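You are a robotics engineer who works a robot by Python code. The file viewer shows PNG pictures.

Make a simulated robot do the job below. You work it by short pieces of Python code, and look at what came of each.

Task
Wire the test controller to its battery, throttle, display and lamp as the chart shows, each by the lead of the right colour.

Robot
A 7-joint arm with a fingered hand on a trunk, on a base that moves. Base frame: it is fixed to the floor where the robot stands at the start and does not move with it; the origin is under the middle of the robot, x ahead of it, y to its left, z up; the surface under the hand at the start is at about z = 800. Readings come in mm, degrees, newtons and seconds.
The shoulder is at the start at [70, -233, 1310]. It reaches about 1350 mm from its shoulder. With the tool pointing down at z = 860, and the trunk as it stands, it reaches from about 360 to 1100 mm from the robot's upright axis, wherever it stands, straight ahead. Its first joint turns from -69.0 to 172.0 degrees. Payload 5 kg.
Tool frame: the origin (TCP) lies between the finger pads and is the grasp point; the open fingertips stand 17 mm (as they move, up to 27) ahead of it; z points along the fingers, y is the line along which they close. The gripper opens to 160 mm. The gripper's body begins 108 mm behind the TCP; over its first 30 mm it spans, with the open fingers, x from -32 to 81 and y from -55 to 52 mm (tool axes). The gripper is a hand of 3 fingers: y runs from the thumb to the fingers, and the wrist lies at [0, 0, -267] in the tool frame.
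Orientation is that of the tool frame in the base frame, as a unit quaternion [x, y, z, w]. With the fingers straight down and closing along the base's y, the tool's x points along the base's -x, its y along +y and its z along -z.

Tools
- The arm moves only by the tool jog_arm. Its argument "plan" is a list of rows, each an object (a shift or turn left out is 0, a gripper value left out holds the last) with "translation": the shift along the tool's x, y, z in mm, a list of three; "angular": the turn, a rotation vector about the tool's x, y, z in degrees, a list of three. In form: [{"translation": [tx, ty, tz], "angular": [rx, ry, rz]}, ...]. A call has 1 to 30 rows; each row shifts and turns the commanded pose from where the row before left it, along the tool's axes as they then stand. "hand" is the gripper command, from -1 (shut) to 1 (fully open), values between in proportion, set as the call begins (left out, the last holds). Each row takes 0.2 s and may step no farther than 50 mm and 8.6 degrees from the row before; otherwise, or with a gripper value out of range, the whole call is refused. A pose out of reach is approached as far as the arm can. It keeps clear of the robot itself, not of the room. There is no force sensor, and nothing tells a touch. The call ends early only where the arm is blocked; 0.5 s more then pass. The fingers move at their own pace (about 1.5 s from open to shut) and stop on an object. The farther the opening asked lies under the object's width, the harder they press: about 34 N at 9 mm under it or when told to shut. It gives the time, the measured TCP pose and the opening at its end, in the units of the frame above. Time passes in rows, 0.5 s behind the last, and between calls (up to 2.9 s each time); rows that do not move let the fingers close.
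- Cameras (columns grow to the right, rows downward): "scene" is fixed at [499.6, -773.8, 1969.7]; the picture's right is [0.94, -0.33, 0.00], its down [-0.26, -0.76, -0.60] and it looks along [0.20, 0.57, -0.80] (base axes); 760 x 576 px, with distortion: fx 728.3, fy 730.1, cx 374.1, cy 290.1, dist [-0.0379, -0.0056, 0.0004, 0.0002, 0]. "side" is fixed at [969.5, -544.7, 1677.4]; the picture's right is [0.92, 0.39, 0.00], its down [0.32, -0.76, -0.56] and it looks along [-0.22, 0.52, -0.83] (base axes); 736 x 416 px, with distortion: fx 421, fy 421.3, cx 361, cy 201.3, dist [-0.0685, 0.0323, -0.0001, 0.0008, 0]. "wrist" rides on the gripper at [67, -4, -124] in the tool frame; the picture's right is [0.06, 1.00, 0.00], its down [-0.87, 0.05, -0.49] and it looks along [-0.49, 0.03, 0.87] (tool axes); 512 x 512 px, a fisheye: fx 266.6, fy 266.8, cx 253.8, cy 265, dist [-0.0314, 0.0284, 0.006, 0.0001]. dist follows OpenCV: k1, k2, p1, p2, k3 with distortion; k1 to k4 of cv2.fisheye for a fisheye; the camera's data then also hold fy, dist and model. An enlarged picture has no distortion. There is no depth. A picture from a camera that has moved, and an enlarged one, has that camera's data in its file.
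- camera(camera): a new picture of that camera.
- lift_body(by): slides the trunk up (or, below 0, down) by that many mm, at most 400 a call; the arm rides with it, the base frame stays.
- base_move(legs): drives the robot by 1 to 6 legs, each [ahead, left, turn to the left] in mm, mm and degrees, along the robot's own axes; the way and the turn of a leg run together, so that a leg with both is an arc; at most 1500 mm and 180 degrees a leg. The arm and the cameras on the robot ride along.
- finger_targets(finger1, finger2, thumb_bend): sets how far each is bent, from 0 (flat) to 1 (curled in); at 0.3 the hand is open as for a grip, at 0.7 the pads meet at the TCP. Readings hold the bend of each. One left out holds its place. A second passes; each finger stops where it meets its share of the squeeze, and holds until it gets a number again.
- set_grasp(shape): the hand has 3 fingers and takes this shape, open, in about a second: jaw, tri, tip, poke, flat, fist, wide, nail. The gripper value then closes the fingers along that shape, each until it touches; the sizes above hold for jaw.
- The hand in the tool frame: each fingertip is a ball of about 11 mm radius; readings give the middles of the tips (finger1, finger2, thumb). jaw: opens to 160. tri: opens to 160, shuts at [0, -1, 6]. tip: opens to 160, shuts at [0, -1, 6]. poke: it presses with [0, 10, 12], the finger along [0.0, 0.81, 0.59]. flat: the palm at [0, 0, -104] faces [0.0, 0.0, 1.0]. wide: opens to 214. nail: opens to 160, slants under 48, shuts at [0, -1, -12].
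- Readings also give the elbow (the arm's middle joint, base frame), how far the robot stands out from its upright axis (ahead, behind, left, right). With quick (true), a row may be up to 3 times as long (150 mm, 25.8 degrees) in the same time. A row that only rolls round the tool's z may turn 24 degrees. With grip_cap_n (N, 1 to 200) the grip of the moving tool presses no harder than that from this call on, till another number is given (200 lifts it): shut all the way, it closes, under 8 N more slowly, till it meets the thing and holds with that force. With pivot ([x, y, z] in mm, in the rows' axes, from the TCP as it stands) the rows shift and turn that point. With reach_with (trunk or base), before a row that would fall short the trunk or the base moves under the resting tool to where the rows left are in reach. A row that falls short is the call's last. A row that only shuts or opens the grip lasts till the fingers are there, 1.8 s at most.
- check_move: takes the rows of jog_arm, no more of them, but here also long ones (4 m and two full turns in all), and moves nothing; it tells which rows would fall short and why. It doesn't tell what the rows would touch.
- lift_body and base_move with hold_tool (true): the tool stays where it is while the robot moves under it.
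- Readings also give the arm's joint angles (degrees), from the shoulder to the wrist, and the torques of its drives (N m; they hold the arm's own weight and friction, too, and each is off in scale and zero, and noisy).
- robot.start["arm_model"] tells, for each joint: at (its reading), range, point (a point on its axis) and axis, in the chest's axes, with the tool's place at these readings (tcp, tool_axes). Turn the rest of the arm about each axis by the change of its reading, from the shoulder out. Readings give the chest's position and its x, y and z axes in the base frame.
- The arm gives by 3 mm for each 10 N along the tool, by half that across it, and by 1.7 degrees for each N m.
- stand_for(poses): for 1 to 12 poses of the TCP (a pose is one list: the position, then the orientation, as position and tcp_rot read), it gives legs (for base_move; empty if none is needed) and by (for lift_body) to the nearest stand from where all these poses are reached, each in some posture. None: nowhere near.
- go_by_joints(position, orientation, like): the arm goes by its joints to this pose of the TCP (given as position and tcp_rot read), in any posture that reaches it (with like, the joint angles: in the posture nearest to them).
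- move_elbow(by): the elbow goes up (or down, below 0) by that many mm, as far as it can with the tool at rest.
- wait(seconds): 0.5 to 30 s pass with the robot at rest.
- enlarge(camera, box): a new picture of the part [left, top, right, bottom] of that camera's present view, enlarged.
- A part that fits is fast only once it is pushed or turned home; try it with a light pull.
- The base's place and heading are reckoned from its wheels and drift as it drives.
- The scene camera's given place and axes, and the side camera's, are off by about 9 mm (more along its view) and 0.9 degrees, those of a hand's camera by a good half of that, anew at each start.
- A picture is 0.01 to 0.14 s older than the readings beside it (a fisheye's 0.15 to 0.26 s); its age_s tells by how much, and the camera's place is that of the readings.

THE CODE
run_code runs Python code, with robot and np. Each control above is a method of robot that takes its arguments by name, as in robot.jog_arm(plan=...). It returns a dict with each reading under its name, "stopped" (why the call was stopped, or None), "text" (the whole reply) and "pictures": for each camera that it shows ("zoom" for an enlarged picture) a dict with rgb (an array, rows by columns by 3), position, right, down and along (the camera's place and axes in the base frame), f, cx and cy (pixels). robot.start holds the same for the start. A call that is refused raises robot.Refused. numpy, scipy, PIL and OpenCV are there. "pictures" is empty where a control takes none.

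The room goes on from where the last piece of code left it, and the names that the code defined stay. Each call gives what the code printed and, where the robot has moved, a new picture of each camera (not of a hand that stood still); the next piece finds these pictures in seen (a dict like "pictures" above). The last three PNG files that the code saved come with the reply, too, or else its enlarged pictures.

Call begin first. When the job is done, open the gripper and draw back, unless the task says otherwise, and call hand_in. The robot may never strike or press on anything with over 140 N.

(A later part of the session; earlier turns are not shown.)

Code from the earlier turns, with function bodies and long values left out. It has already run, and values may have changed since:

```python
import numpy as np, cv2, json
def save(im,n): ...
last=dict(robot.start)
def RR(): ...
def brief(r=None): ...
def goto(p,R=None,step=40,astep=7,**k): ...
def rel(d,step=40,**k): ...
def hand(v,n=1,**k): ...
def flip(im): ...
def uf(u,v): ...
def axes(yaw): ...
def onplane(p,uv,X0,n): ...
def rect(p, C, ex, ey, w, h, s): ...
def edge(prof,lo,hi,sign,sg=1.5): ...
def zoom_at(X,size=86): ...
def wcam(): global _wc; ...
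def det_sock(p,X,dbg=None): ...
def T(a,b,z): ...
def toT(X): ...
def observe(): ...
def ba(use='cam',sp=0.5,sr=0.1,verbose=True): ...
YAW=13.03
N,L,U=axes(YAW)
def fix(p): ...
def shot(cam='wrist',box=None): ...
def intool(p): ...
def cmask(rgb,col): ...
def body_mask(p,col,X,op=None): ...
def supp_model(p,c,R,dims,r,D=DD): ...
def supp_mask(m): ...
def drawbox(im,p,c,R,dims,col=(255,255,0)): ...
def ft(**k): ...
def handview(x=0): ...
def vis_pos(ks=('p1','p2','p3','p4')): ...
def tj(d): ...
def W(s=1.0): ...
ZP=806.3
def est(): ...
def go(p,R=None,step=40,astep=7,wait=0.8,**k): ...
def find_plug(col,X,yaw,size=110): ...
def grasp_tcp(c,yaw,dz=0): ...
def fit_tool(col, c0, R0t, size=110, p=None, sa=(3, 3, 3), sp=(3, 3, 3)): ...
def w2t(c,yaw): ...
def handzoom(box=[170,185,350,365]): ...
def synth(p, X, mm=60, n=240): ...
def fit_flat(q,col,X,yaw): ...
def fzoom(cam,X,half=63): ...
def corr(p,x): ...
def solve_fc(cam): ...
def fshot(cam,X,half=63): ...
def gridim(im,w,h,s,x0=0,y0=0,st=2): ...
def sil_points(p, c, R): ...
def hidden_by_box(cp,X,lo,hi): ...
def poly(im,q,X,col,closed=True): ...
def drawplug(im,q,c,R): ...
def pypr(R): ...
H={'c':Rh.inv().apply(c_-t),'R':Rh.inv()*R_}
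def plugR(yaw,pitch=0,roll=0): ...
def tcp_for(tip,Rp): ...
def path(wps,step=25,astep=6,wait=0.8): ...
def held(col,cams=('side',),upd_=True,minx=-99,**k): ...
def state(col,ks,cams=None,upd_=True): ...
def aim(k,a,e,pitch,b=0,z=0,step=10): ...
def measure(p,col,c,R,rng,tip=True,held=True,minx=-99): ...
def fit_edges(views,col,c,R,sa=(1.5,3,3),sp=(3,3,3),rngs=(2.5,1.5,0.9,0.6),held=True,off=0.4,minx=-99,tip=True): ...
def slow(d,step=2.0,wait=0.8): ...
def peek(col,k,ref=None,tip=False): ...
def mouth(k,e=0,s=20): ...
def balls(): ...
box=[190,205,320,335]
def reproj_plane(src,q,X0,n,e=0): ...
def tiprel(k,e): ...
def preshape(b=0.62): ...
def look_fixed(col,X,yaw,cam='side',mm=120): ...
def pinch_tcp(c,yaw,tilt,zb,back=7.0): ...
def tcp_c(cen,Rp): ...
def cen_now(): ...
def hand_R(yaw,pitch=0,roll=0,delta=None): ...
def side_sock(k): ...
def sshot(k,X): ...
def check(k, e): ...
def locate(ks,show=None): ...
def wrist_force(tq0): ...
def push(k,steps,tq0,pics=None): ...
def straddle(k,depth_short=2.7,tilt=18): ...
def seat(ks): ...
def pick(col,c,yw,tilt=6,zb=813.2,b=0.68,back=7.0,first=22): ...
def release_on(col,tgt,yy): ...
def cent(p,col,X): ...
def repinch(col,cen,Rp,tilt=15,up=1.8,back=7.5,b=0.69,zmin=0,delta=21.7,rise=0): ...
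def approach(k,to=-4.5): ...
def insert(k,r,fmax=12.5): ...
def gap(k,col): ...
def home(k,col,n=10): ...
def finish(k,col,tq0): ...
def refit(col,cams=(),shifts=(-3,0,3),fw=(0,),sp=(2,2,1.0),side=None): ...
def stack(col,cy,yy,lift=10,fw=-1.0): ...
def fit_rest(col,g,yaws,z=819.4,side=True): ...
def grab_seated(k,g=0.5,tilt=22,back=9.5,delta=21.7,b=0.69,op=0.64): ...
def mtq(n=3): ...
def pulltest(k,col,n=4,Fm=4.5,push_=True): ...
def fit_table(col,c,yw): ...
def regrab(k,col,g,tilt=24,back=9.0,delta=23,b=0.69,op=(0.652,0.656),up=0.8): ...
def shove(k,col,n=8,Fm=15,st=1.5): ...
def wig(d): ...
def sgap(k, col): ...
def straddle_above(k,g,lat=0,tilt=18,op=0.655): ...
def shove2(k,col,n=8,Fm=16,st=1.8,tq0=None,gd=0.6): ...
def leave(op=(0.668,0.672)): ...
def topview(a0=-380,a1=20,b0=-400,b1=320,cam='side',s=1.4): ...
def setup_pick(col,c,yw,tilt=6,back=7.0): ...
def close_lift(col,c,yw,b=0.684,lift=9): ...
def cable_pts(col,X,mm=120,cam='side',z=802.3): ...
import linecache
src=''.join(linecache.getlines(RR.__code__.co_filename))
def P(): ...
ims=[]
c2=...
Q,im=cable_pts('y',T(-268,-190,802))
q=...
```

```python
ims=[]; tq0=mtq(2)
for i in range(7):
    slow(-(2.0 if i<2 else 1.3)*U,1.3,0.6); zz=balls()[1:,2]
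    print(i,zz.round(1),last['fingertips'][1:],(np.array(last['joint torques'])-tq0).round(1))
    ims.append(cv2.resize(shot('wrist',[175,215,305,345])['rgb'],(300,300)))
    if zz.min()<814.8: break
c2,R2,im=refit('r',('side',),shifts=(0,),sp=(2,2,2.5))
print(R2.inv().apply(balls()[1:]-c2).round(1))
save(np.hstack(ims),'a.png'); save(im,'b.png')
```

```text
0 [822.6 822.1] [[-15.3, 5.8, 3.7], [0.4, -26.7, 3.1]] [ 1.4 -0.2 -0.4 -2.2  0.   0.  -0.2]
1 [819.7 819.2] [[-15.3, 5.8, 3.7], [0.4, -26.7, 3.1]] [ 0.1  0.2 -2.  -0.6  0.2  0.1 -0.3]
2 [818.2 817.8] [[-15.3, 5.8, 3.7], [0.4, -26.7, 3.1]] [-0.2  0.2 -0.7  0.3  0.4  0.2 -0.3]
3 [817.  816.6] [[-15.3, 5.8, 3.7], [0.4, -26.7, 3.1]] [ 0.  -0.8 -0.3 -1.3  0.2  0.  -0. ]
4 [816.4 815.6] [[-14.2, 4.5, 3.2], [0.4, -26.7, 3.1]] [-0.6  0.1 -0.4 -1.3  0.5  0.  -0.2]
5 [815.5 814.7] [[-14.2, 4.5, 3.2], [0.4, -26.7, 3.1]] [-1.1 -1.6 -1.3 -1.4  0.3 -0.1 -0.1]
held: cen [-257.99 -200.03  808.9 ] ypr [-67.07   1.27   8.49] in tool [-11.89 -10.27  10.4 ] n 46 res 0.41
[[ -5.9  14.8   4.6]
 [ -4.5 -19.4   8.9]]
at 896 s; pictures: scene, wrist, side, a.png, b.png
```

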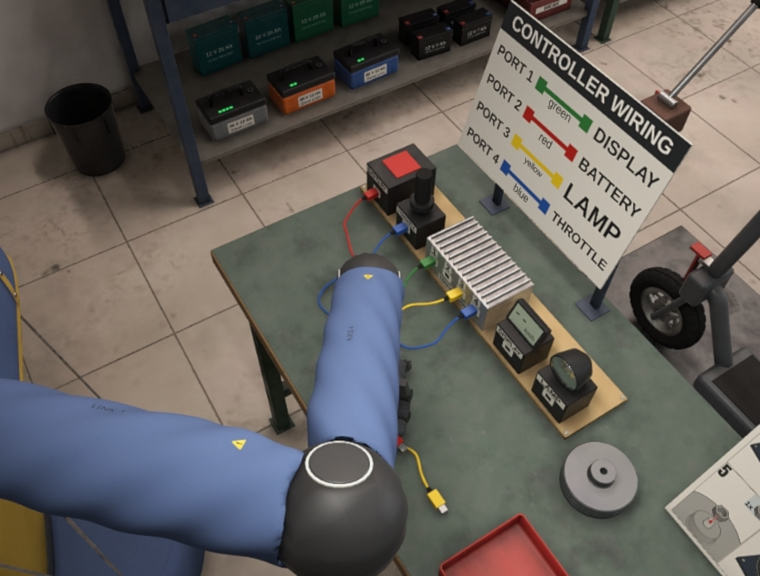

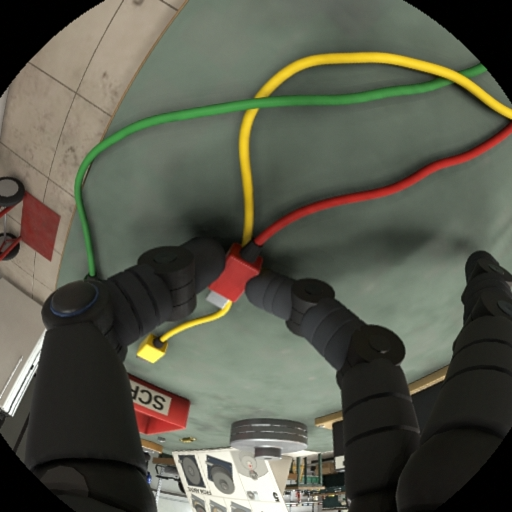

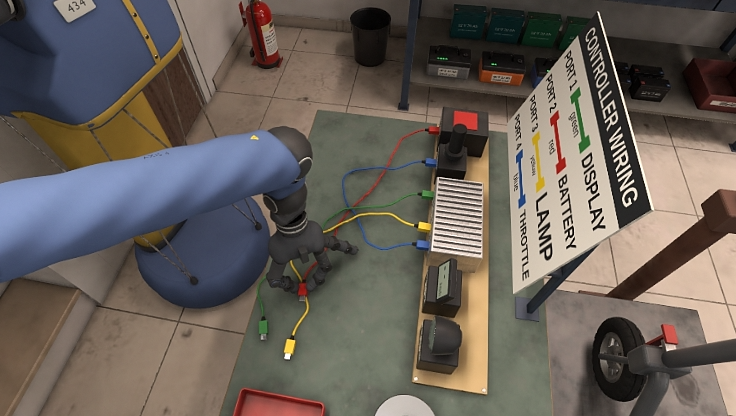

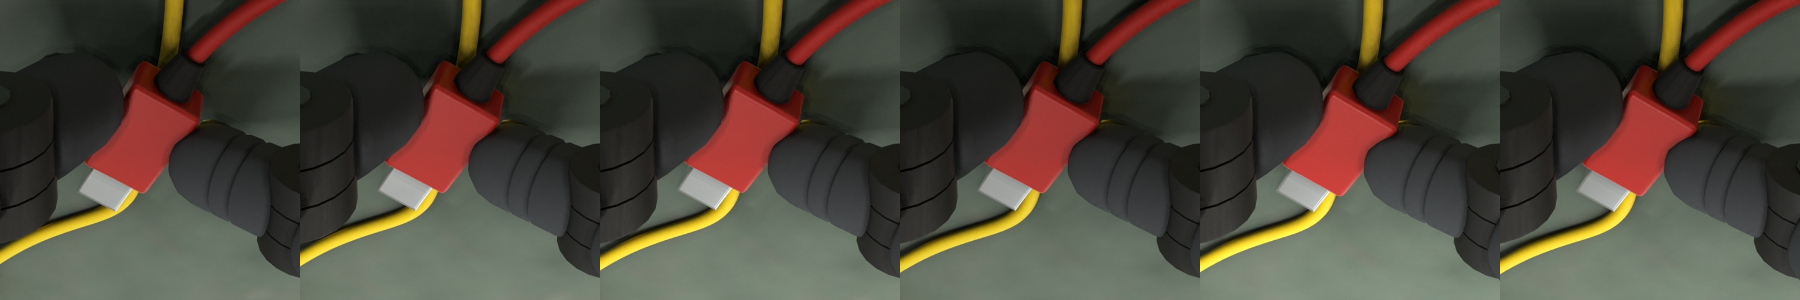

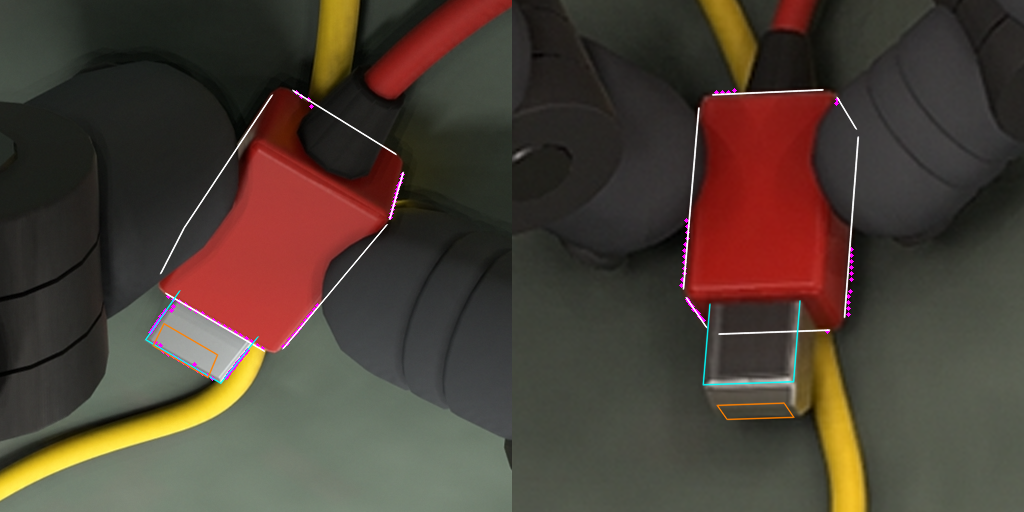

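```python
ft(finger2=0.705); W(0.5); brief()
c2,R2,im=refit('r',('side',),shifts=(0,2),sp=(2,2,2.5))
print(R2.inv().apply(balls()[1:]-c2).round(1),balls()[1:,2])
save(im,'b.png')
```

```text
t 898.2 pos [708.0, -246.7, 817.1] ypr [-39.56  10.9   -3.17] w 141.3 bend [0.0, 0.71, 0.6] tips [[15.1, 125.7, -16.5], [-15.3, 6.3, 7.3], [0.6, -27.8, 3.8]] stop None
held: cen [-256.59 -196.44  808.33] ypr [-70.14   6.5    4.13] in tool [-8.93 -8.76 11.5 ] n 30 res 0.40
[[ -2.4  16.3   3.6]
 [  0.8 -21.1   8.3]] [812.84 815.1 ]
at 900 s; pictures: scene, wrist, side, b.png
```

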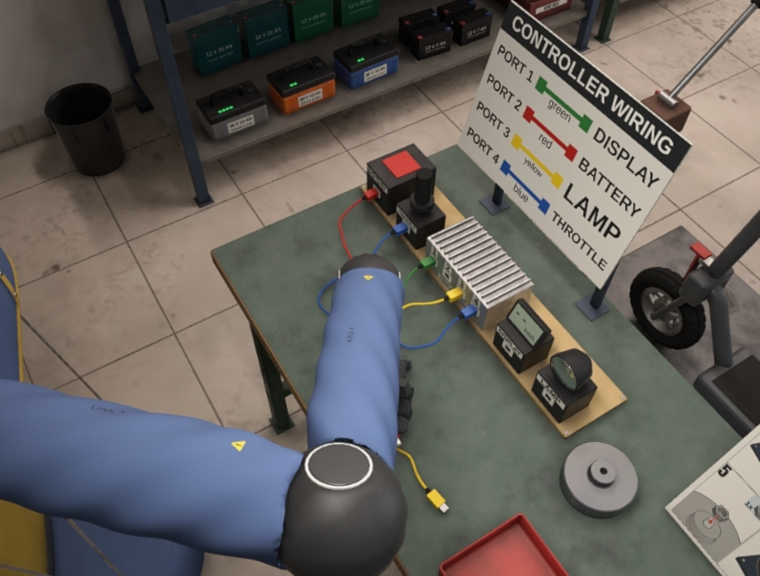

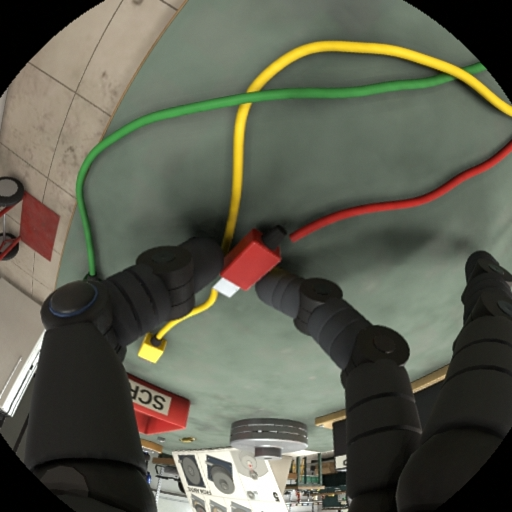

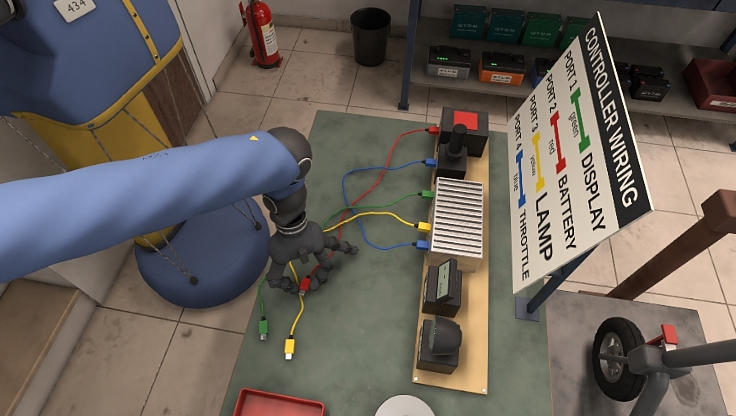

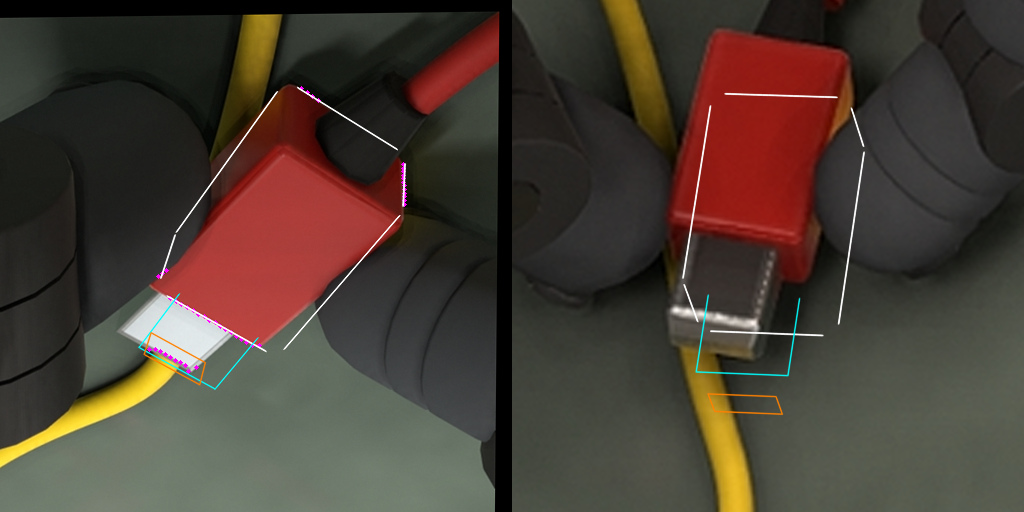

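```python
ft(finger2=0.66); slow(8*U,2,0.5); ft(finger2=0.63,thumb_bend=0.63) ; slow(22*U,5); brief()
w=wcam()
q=synth(fshot('side',c2,90),c2,140,640); save(q['rgb'],'b.png'); save(zoom_at(c2,150)['rgb'],'a.png'); save(topview(),'c.png')
```

```text
t 907.5 pos [706.7, -245.7, 845.2] ypr [-39.52  10.78  -3.21] w 139.5 bend [0.0, 0.63, 0.63] tips [[15.1, 125.7, -16.5], [-15.2, 24.3, 6.1], [-0.3, -26.1, 5.4]] stop None
at 907 s; pictures: scene, wrist, side, b.png, a.png, c.png
```

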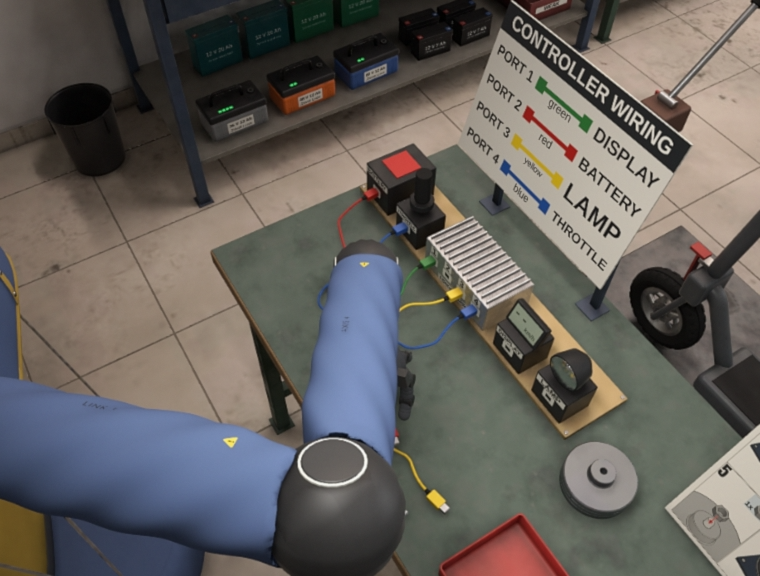

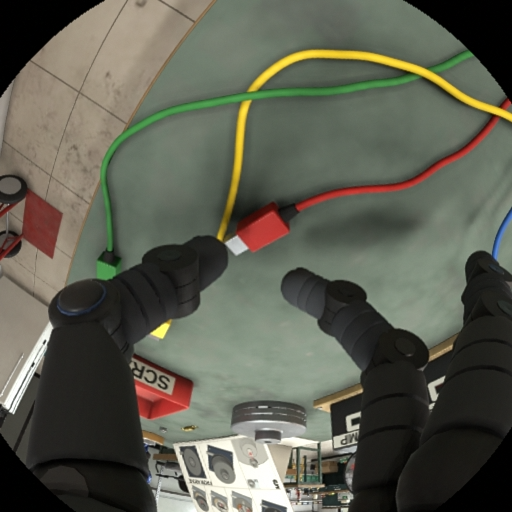

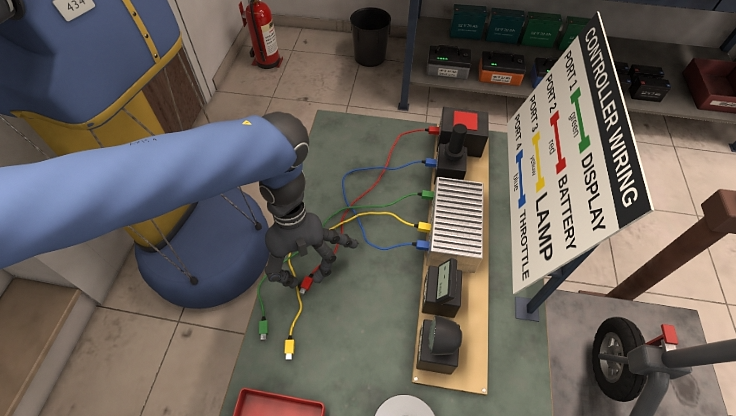

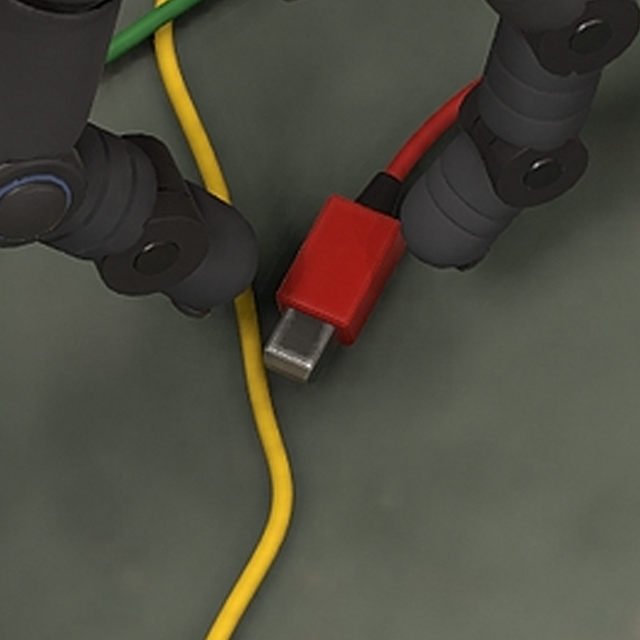

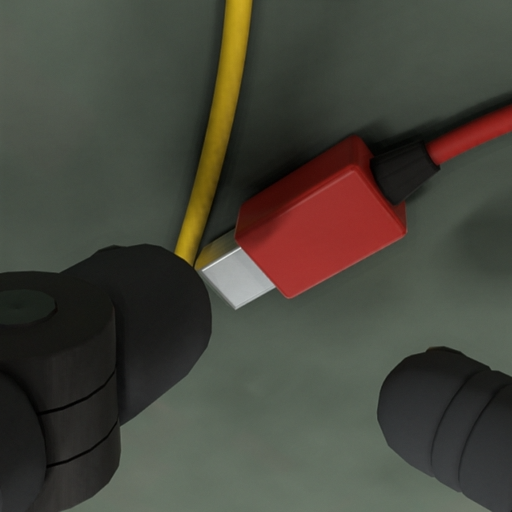

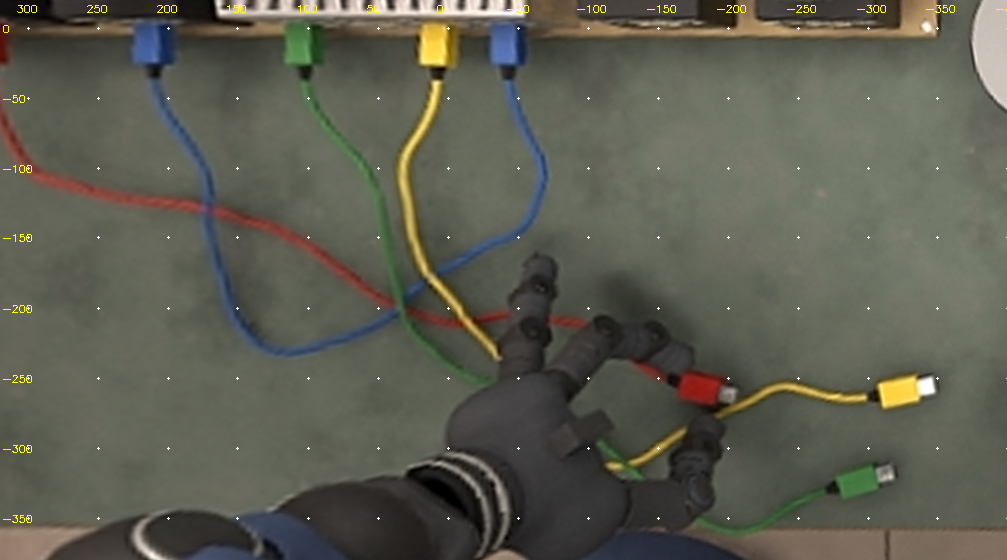

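```python
cr,yr,i1=look_fixed('r',T(-256,-182,ZP),-88,'side')
cyr,yyr,i2=look_fixed('y',T(-260,-324,ZP),-70,'side')
p,R=pinch_tcp(cyr,yyr,6,850); go(p,R,step=20); brief()
c,yw,im=find_plug('y',cyr,yyr); c,yw,im2=fit_table('y',c,yw)
def setup_pick(col,c,yw,tilt=6,back=7.0,zb=814.3):
    p,R=pinch_tcp(c,yw,tilt,828,back); go(p,R,step=8)
    c,yw,im=fit_table(col,c,yw); ft(finger2=0.648,thumb_bend=0.648)
    p,R=pinch_tcp(c,yw,tilt,818,back); go(p,R,step=4)
    c,yw,im=fit_table(col,c,yw); ft(finger2=0.658,thumb_bend=0.66)
    p,R=pinch_tcp(c,yw,tilt,zb,back); slow(p-est()[0],1.5)
    if balls()[1:,2].mean()>815.4: slow(-0.7*U,1,0.6)
    print('balls',plugR(yw).inv().apply(balls()[1:]-c).round(1).tolist(),balls()[1:,2],last['joint torques'])
    return c,yw,im
c,yw,im3=setup_pick('y',c,yw)
save(np.hstack([im2,im3,shot('wrist',box)['rgb']]),'a.png'); print(last['joint angles'])
```

```text
side T [-255.14 -183.05  806.3 ] yaw -90.79427533315575 res 0.5908631256660639
side T [-257.61 -324.67  806.3 ] yaw -65.93747223944528 res 0.6214522094356403
t 910.1 pos [730.6, -374.9, 857.8] ypr [-43.34   6.34  -0.44] w 139.5 bend [0.0, 0.63, 0.63] tips [[15.1, 125.7, -16.5], [-15.2, 24.3, 6.1], [-0.3, -26.1, 5.4]] stop None
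plug y [ 739.54 -384.61  806.3 ] T [-255.76 -324.35  806.3 ] yaw -65.8 res 1.10
edges [-255.69 -324.27  806.36] [-65.54   0.04  -0.14] res 0.20
edges [-256.83 -323.92  806.39] [-65.35   0.11  -0.41] res 0.36
edges [-255.69 -324.25  806.57] [-65.27   0.31  -0.45] res 0.41
balls [[-8.6, 22.1, 8.3], [-6.5, -22.0, 8.4]] [814.65 814.71] [49.95, -9.52, 13.21, -5.41, 0.4, -0.23, -0.13]
[100.1, 49.2, -121.3, 106.3, -67.5, -6.7, 97.7]
at 918 s; pictures: scene, wrist, side, a.png
```

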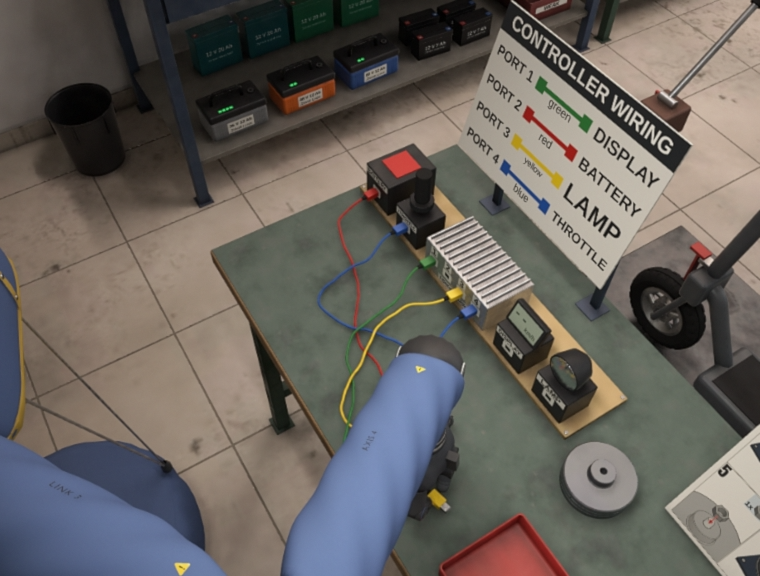

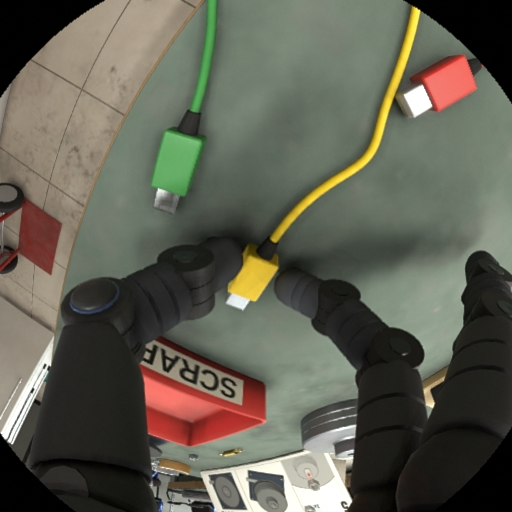

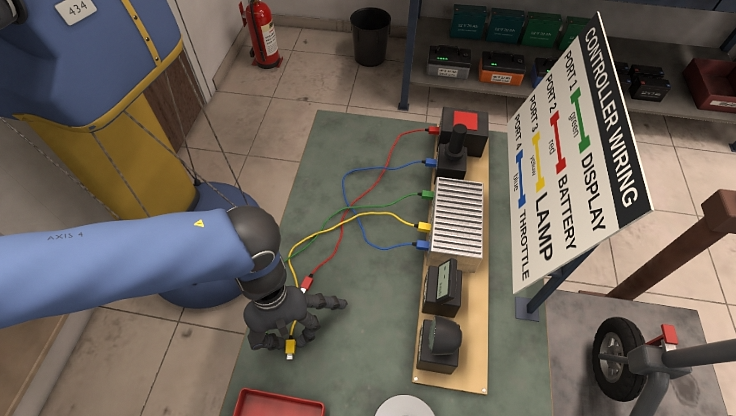

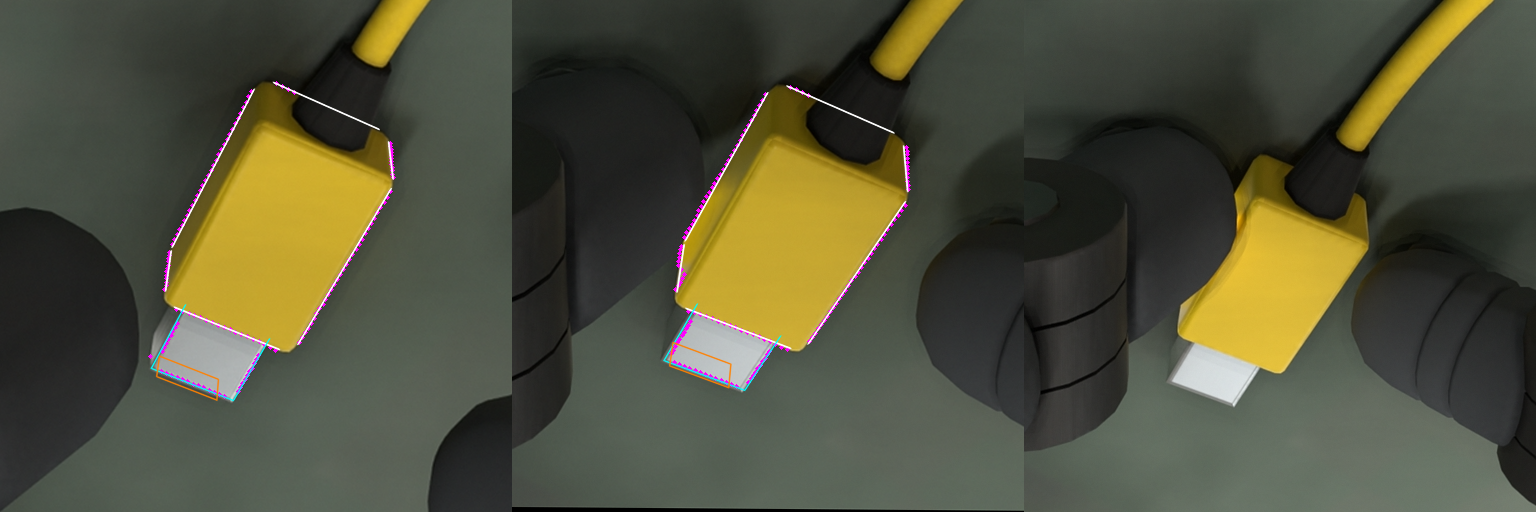

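```python
c2,R2=close_lift('y',c,yw)
```

```text
t 918.9 pos [730.3, -372.4, 817.8] ypr [-42.23   6.4   -0.97] w 133.9 bend [0.0, 0.66, 0.64] tips [[15.1, 125.7, -16.5], [-15.1, 18.2, 6.5], [0.2, -20.9, 3.3]] stop None
t 920.7 pos [730.4, -372.2, 817.7] ypr [-42.23   6.4   -0.97] w 128.7 bend [0.0, 0.66, 0.66] tips [[15.1, 125.7, -16.5], [-14.8, 17.9, 7.9], [1.4, -16.2, 3.3]] stop None
[811.71 815.  ]
t 923.3 pos [730.7, -373.3, 825.9] ypr [-42.23   6.4   -0.97] w 122.1 bend [0.0, 0.63, 0.69] tips [[15.1, 125.7, -16.5], [-15.7, 22.0, 8.6], [-0.2, -9.1, 1.0]] stop None
held: cen [-251.24 -320.17  814.95] ypr [-71.38   0.62 -22.26] in tool [-11.54   2.84  12.48] n 35 res 0.27
at 923 s; pictures: scene, wrist, side, a.png, b.png
```

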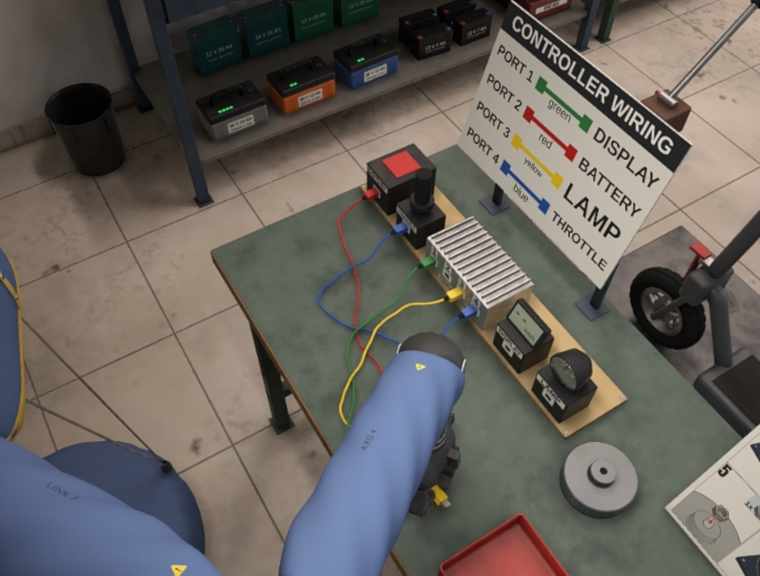

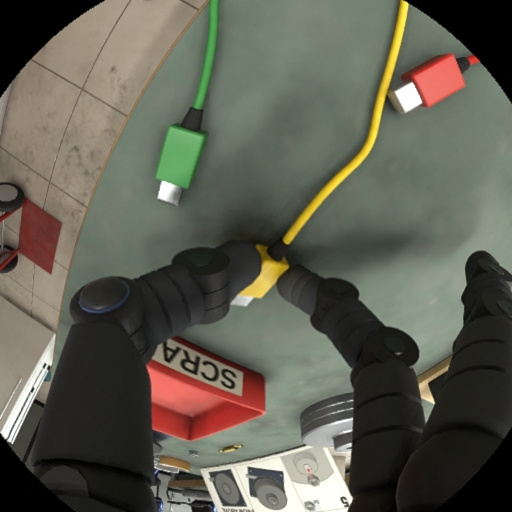

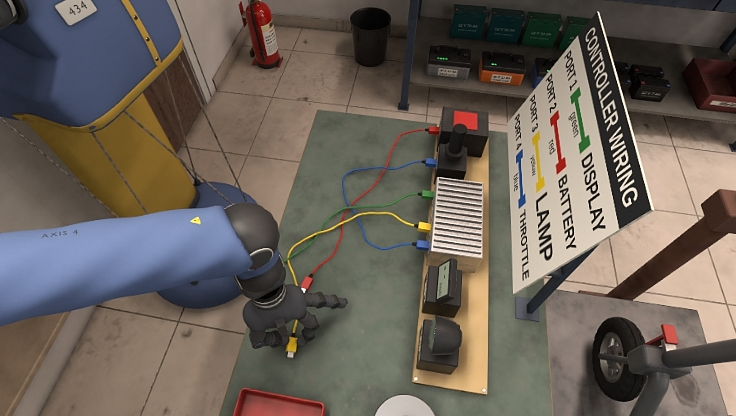

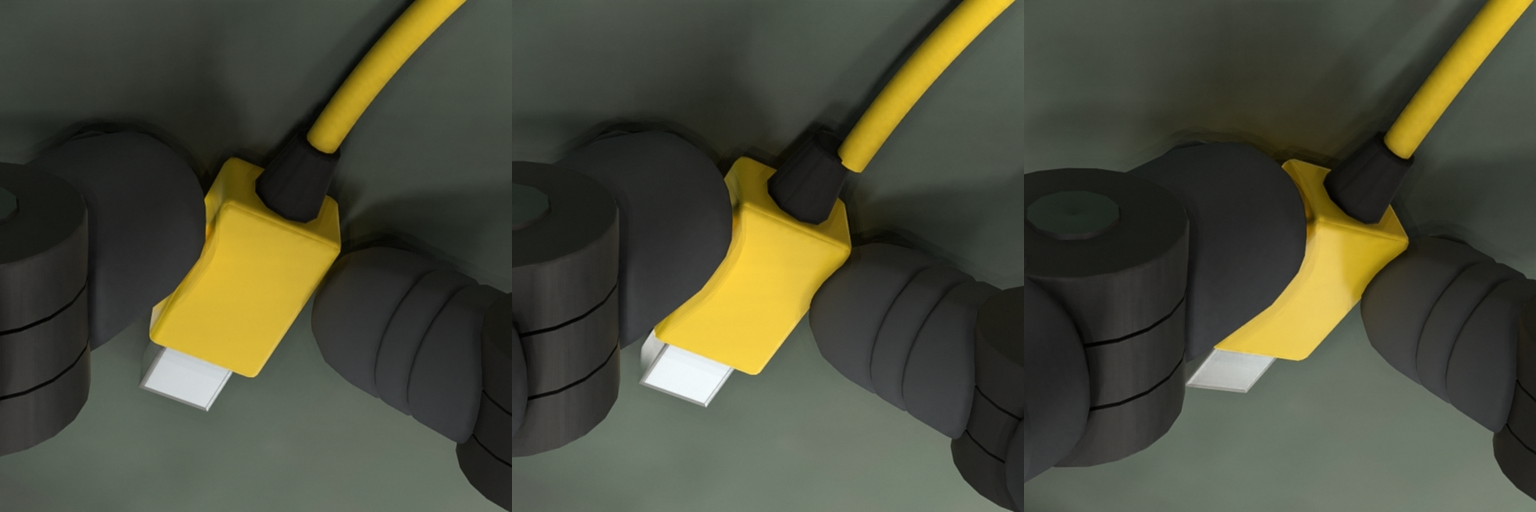

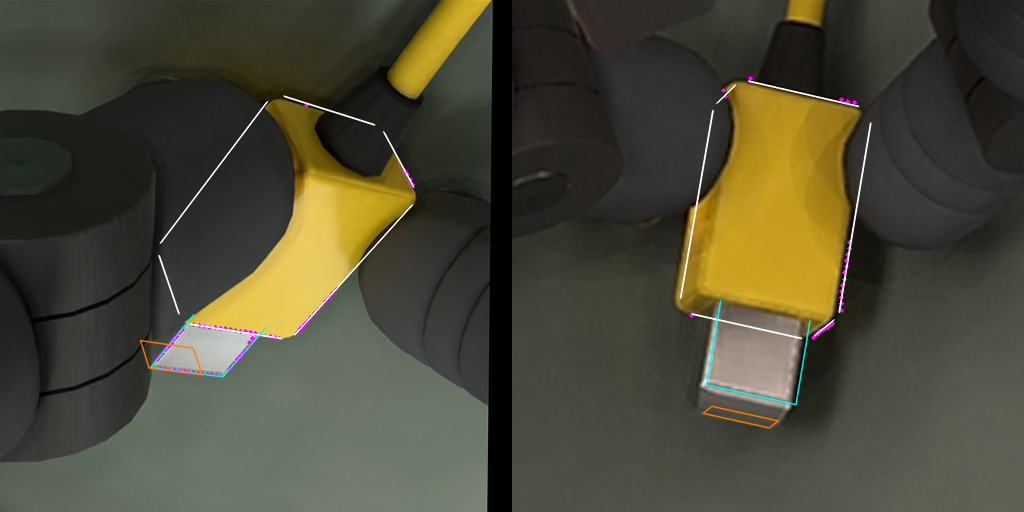

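```python
ims=[]; ok=True
for (a,b,psi) in [(-222,-312,-45),(-190,-282,-10)]:
    p,R=tcp_c(T(a,b,816),plugR(YAW+psi,0,-22)); go(p,R,step=4.5,astep=3,wait=0.6); print(last['fingertips'][1:])
    h0=H['c'].copy(); c2,R2,im=refit('y',(),shifts=(0,)); ims.append(im)
    if np.linalg.norm(H['c']-h0)>3: ok=False; break
save(np.hstack(ims),'a.png'); brief(); print(balls()[1:,2]); save(topview(),'c.png')
```

```text
[[-15.7, 22.0, 8.6], [-0.2, -9.1, 1.0]]
held: cen [-223.07 -312.13  817.48] ypr [-32.01  -2.75 -21.9 ] in tool [-11.44   2.75  12.11] n 39 res 0.22
[[-15.7, 22.0, 8.6], [-0.2, -9.1, 1.0]]
held: cen [-189.22 -281.58  816.87] ypr [  1.75   0.6  -22.6 ] in tool [-11.26   2.84  11.87] n 39 res 0.30
t 930.8 pos [785.3, -337.9, 827.1] ypr [31.9   7.99 -1.69] w 122.0 bend [0.0, 0.63, 0.69] tips [[15.1, 125.7, -16.5], [-15.7, 22.0, 8.6], [-0.2, -9.1, 1.0]] stop None
[820.18 826.43]
at 931 s; pictures: scene, wrist, side, a.png, c.png
```

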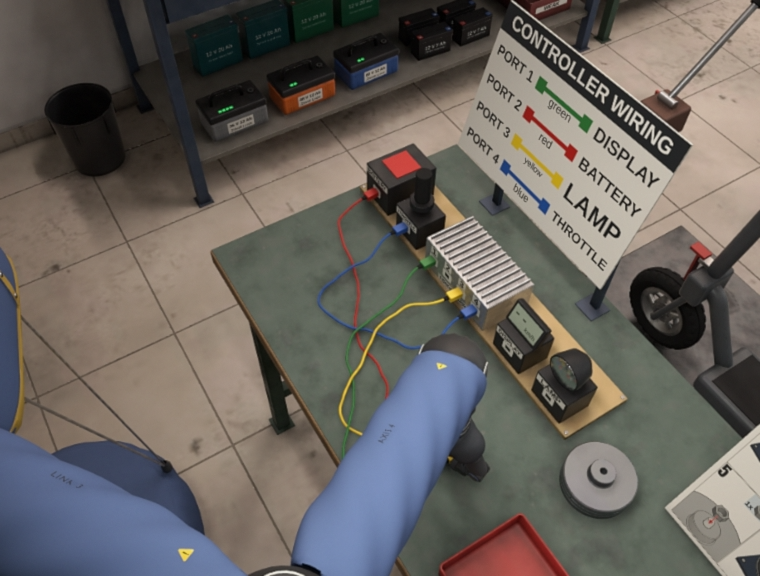

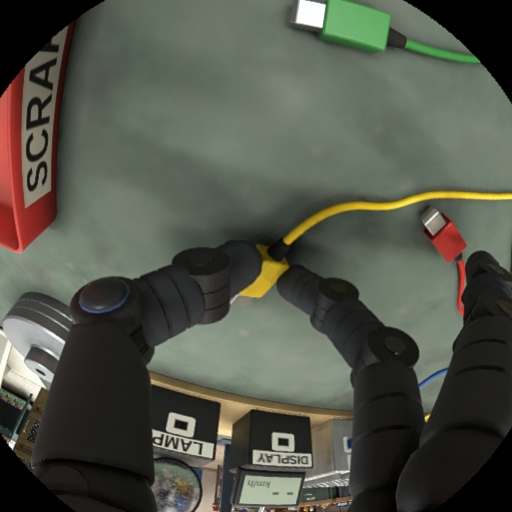

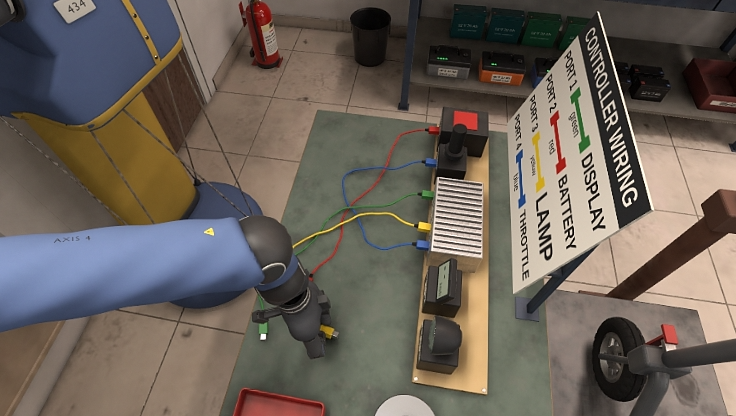

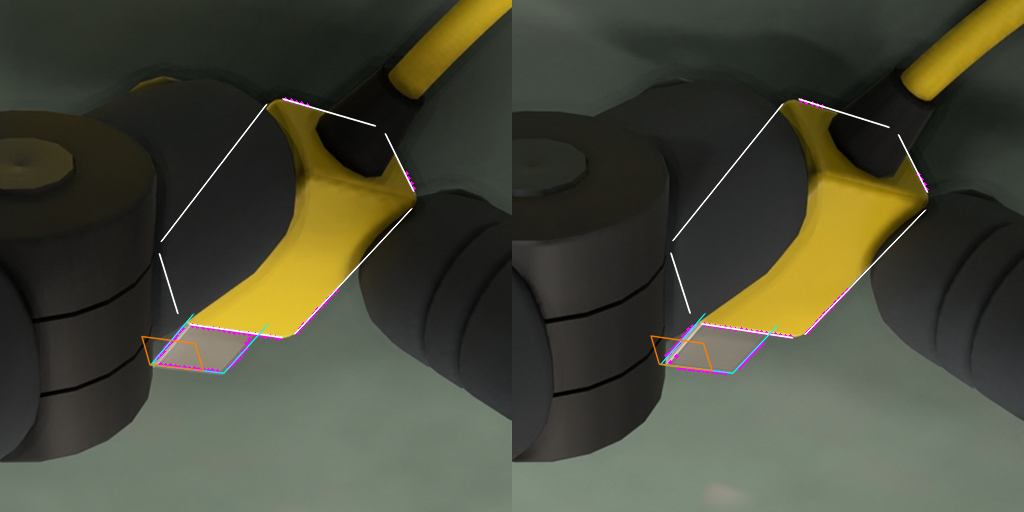

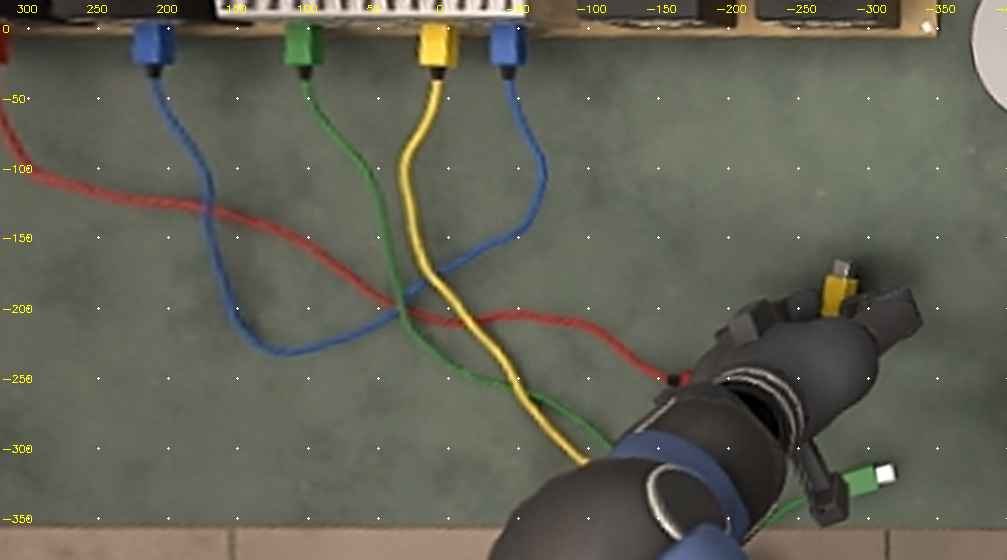

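```python
ims=[]; ok=True
for (a,b,psi) in [(-172,-240,30),(-176,-192,70)]:
    p,R=tcp_c(T(a,b,816),plugR(YAW+psi,0,-22)); go(p,R,step=4.5,astep=3,wait=0.6); print(last['fingertips'][1:])
    h0=H['c'].copy(); c2,R2,im=refit('y',(),shifts=(0,)); ims.append(im)
    if np.linalg.norm(H['c']-h0)>3: ok=False; break
save(np.hstack(ims),'a.png'); brief(); print(balls()[1:,2]); save(topview(),'c.png')
```

```text
[[-15.7, 22.0, 8.6], [-0.2, -9.1, 1.0]]
held: cen [-172.85 -239.8   815.98] ypr [ 42.53  -1.36 -22.22] in tool [-11.     2.73  11.43] n 39 res 0.37
[[-15.7, 22.0, 8.6], [-0.2, -9.1, 1.0]]
held: cen [-177.19 -192.15  815.5 ] ypr [ 83.35   0.89 -22.21] in tool [-10.91   2.73  11.48] n 39 res 0.14
t 938.5 pos [793.7, -249.5, 825.2] ypr [113.51   9.13  -1.16] w 122.0 bend [0.0, 0.63, 0.69] tips [[15.1, 125.7, -16.5], [-15.7, 22.0, 8.6], [-0.2, -9.1, 1.0]] stop None
[818.73 824.38]
at 939 s; pictures: scene, wrist, side, a.png, c.png
```

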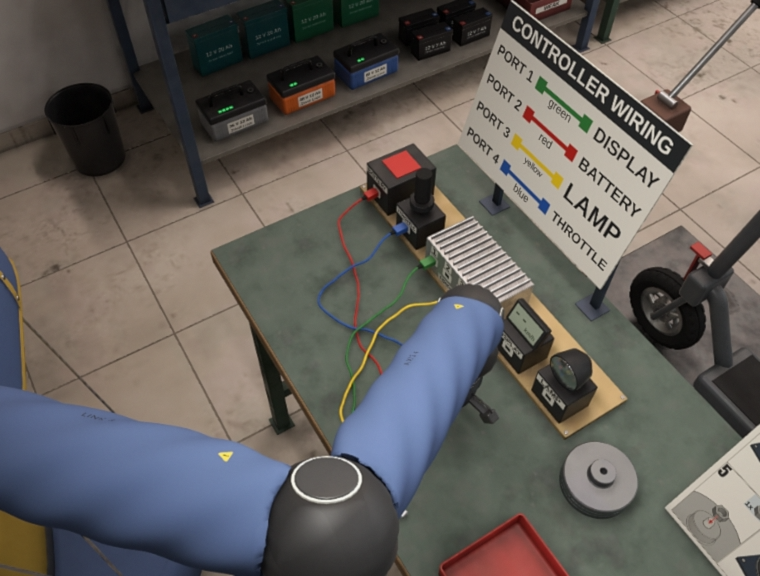

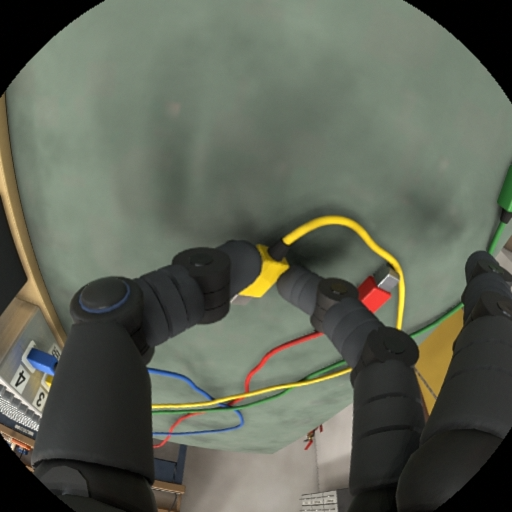

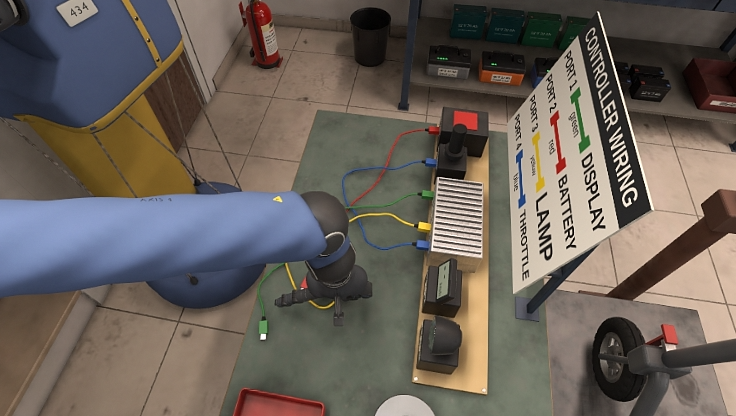

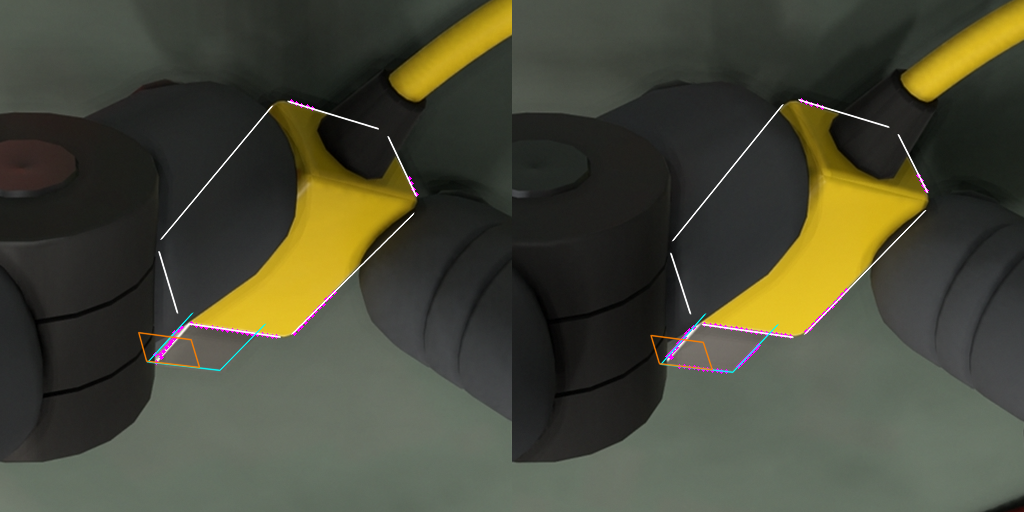

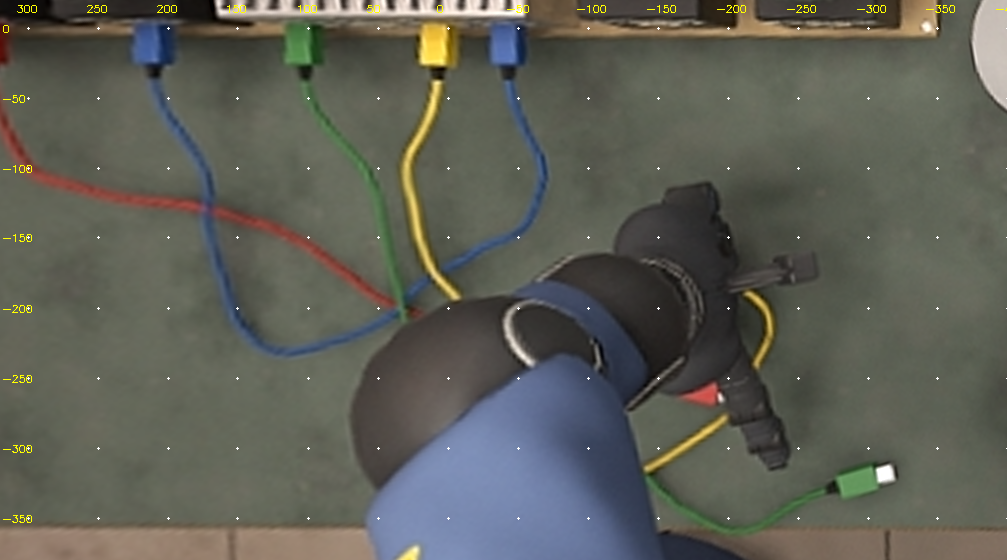

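```python
slow(-3.3*U,1.5,0.6); print(balls()[1:,2])
ft(finger2=0.62,thumb_bend=0.668); W(0.5); brief(); ims=[shot('wrist',box)['rgb']]
slow(4*U,2,0.5); ft(finger2=0.63,thumb_bend=0.63); slow(25*U,5); ims.append(shot('wrist',box)['rgb'])
save(np.hstack(ims),'a.png')
t,Rh=est(); p,R=pinch_tcp(cr,yr,6,860)
path([(T(-200,-185,875),hand_R(20,6)),(p,R)],step=20,astep=8); save(topview(),'c.png')
```

```text
[815.04 820.71]
t 941.9 pos [793.6, -248.8, 820.9] ypr [113.51   9.13  -1.16] w 133.6 bend [0.0, 0.62, 0.64] tips [[15.1, 125.7, -16.5], [-15.2, 26.5, 7.0], [-0.9, -20.9, 3.3]] stop None
at 952 s; pictures: scene, wrist, side, a.png, c.png
```

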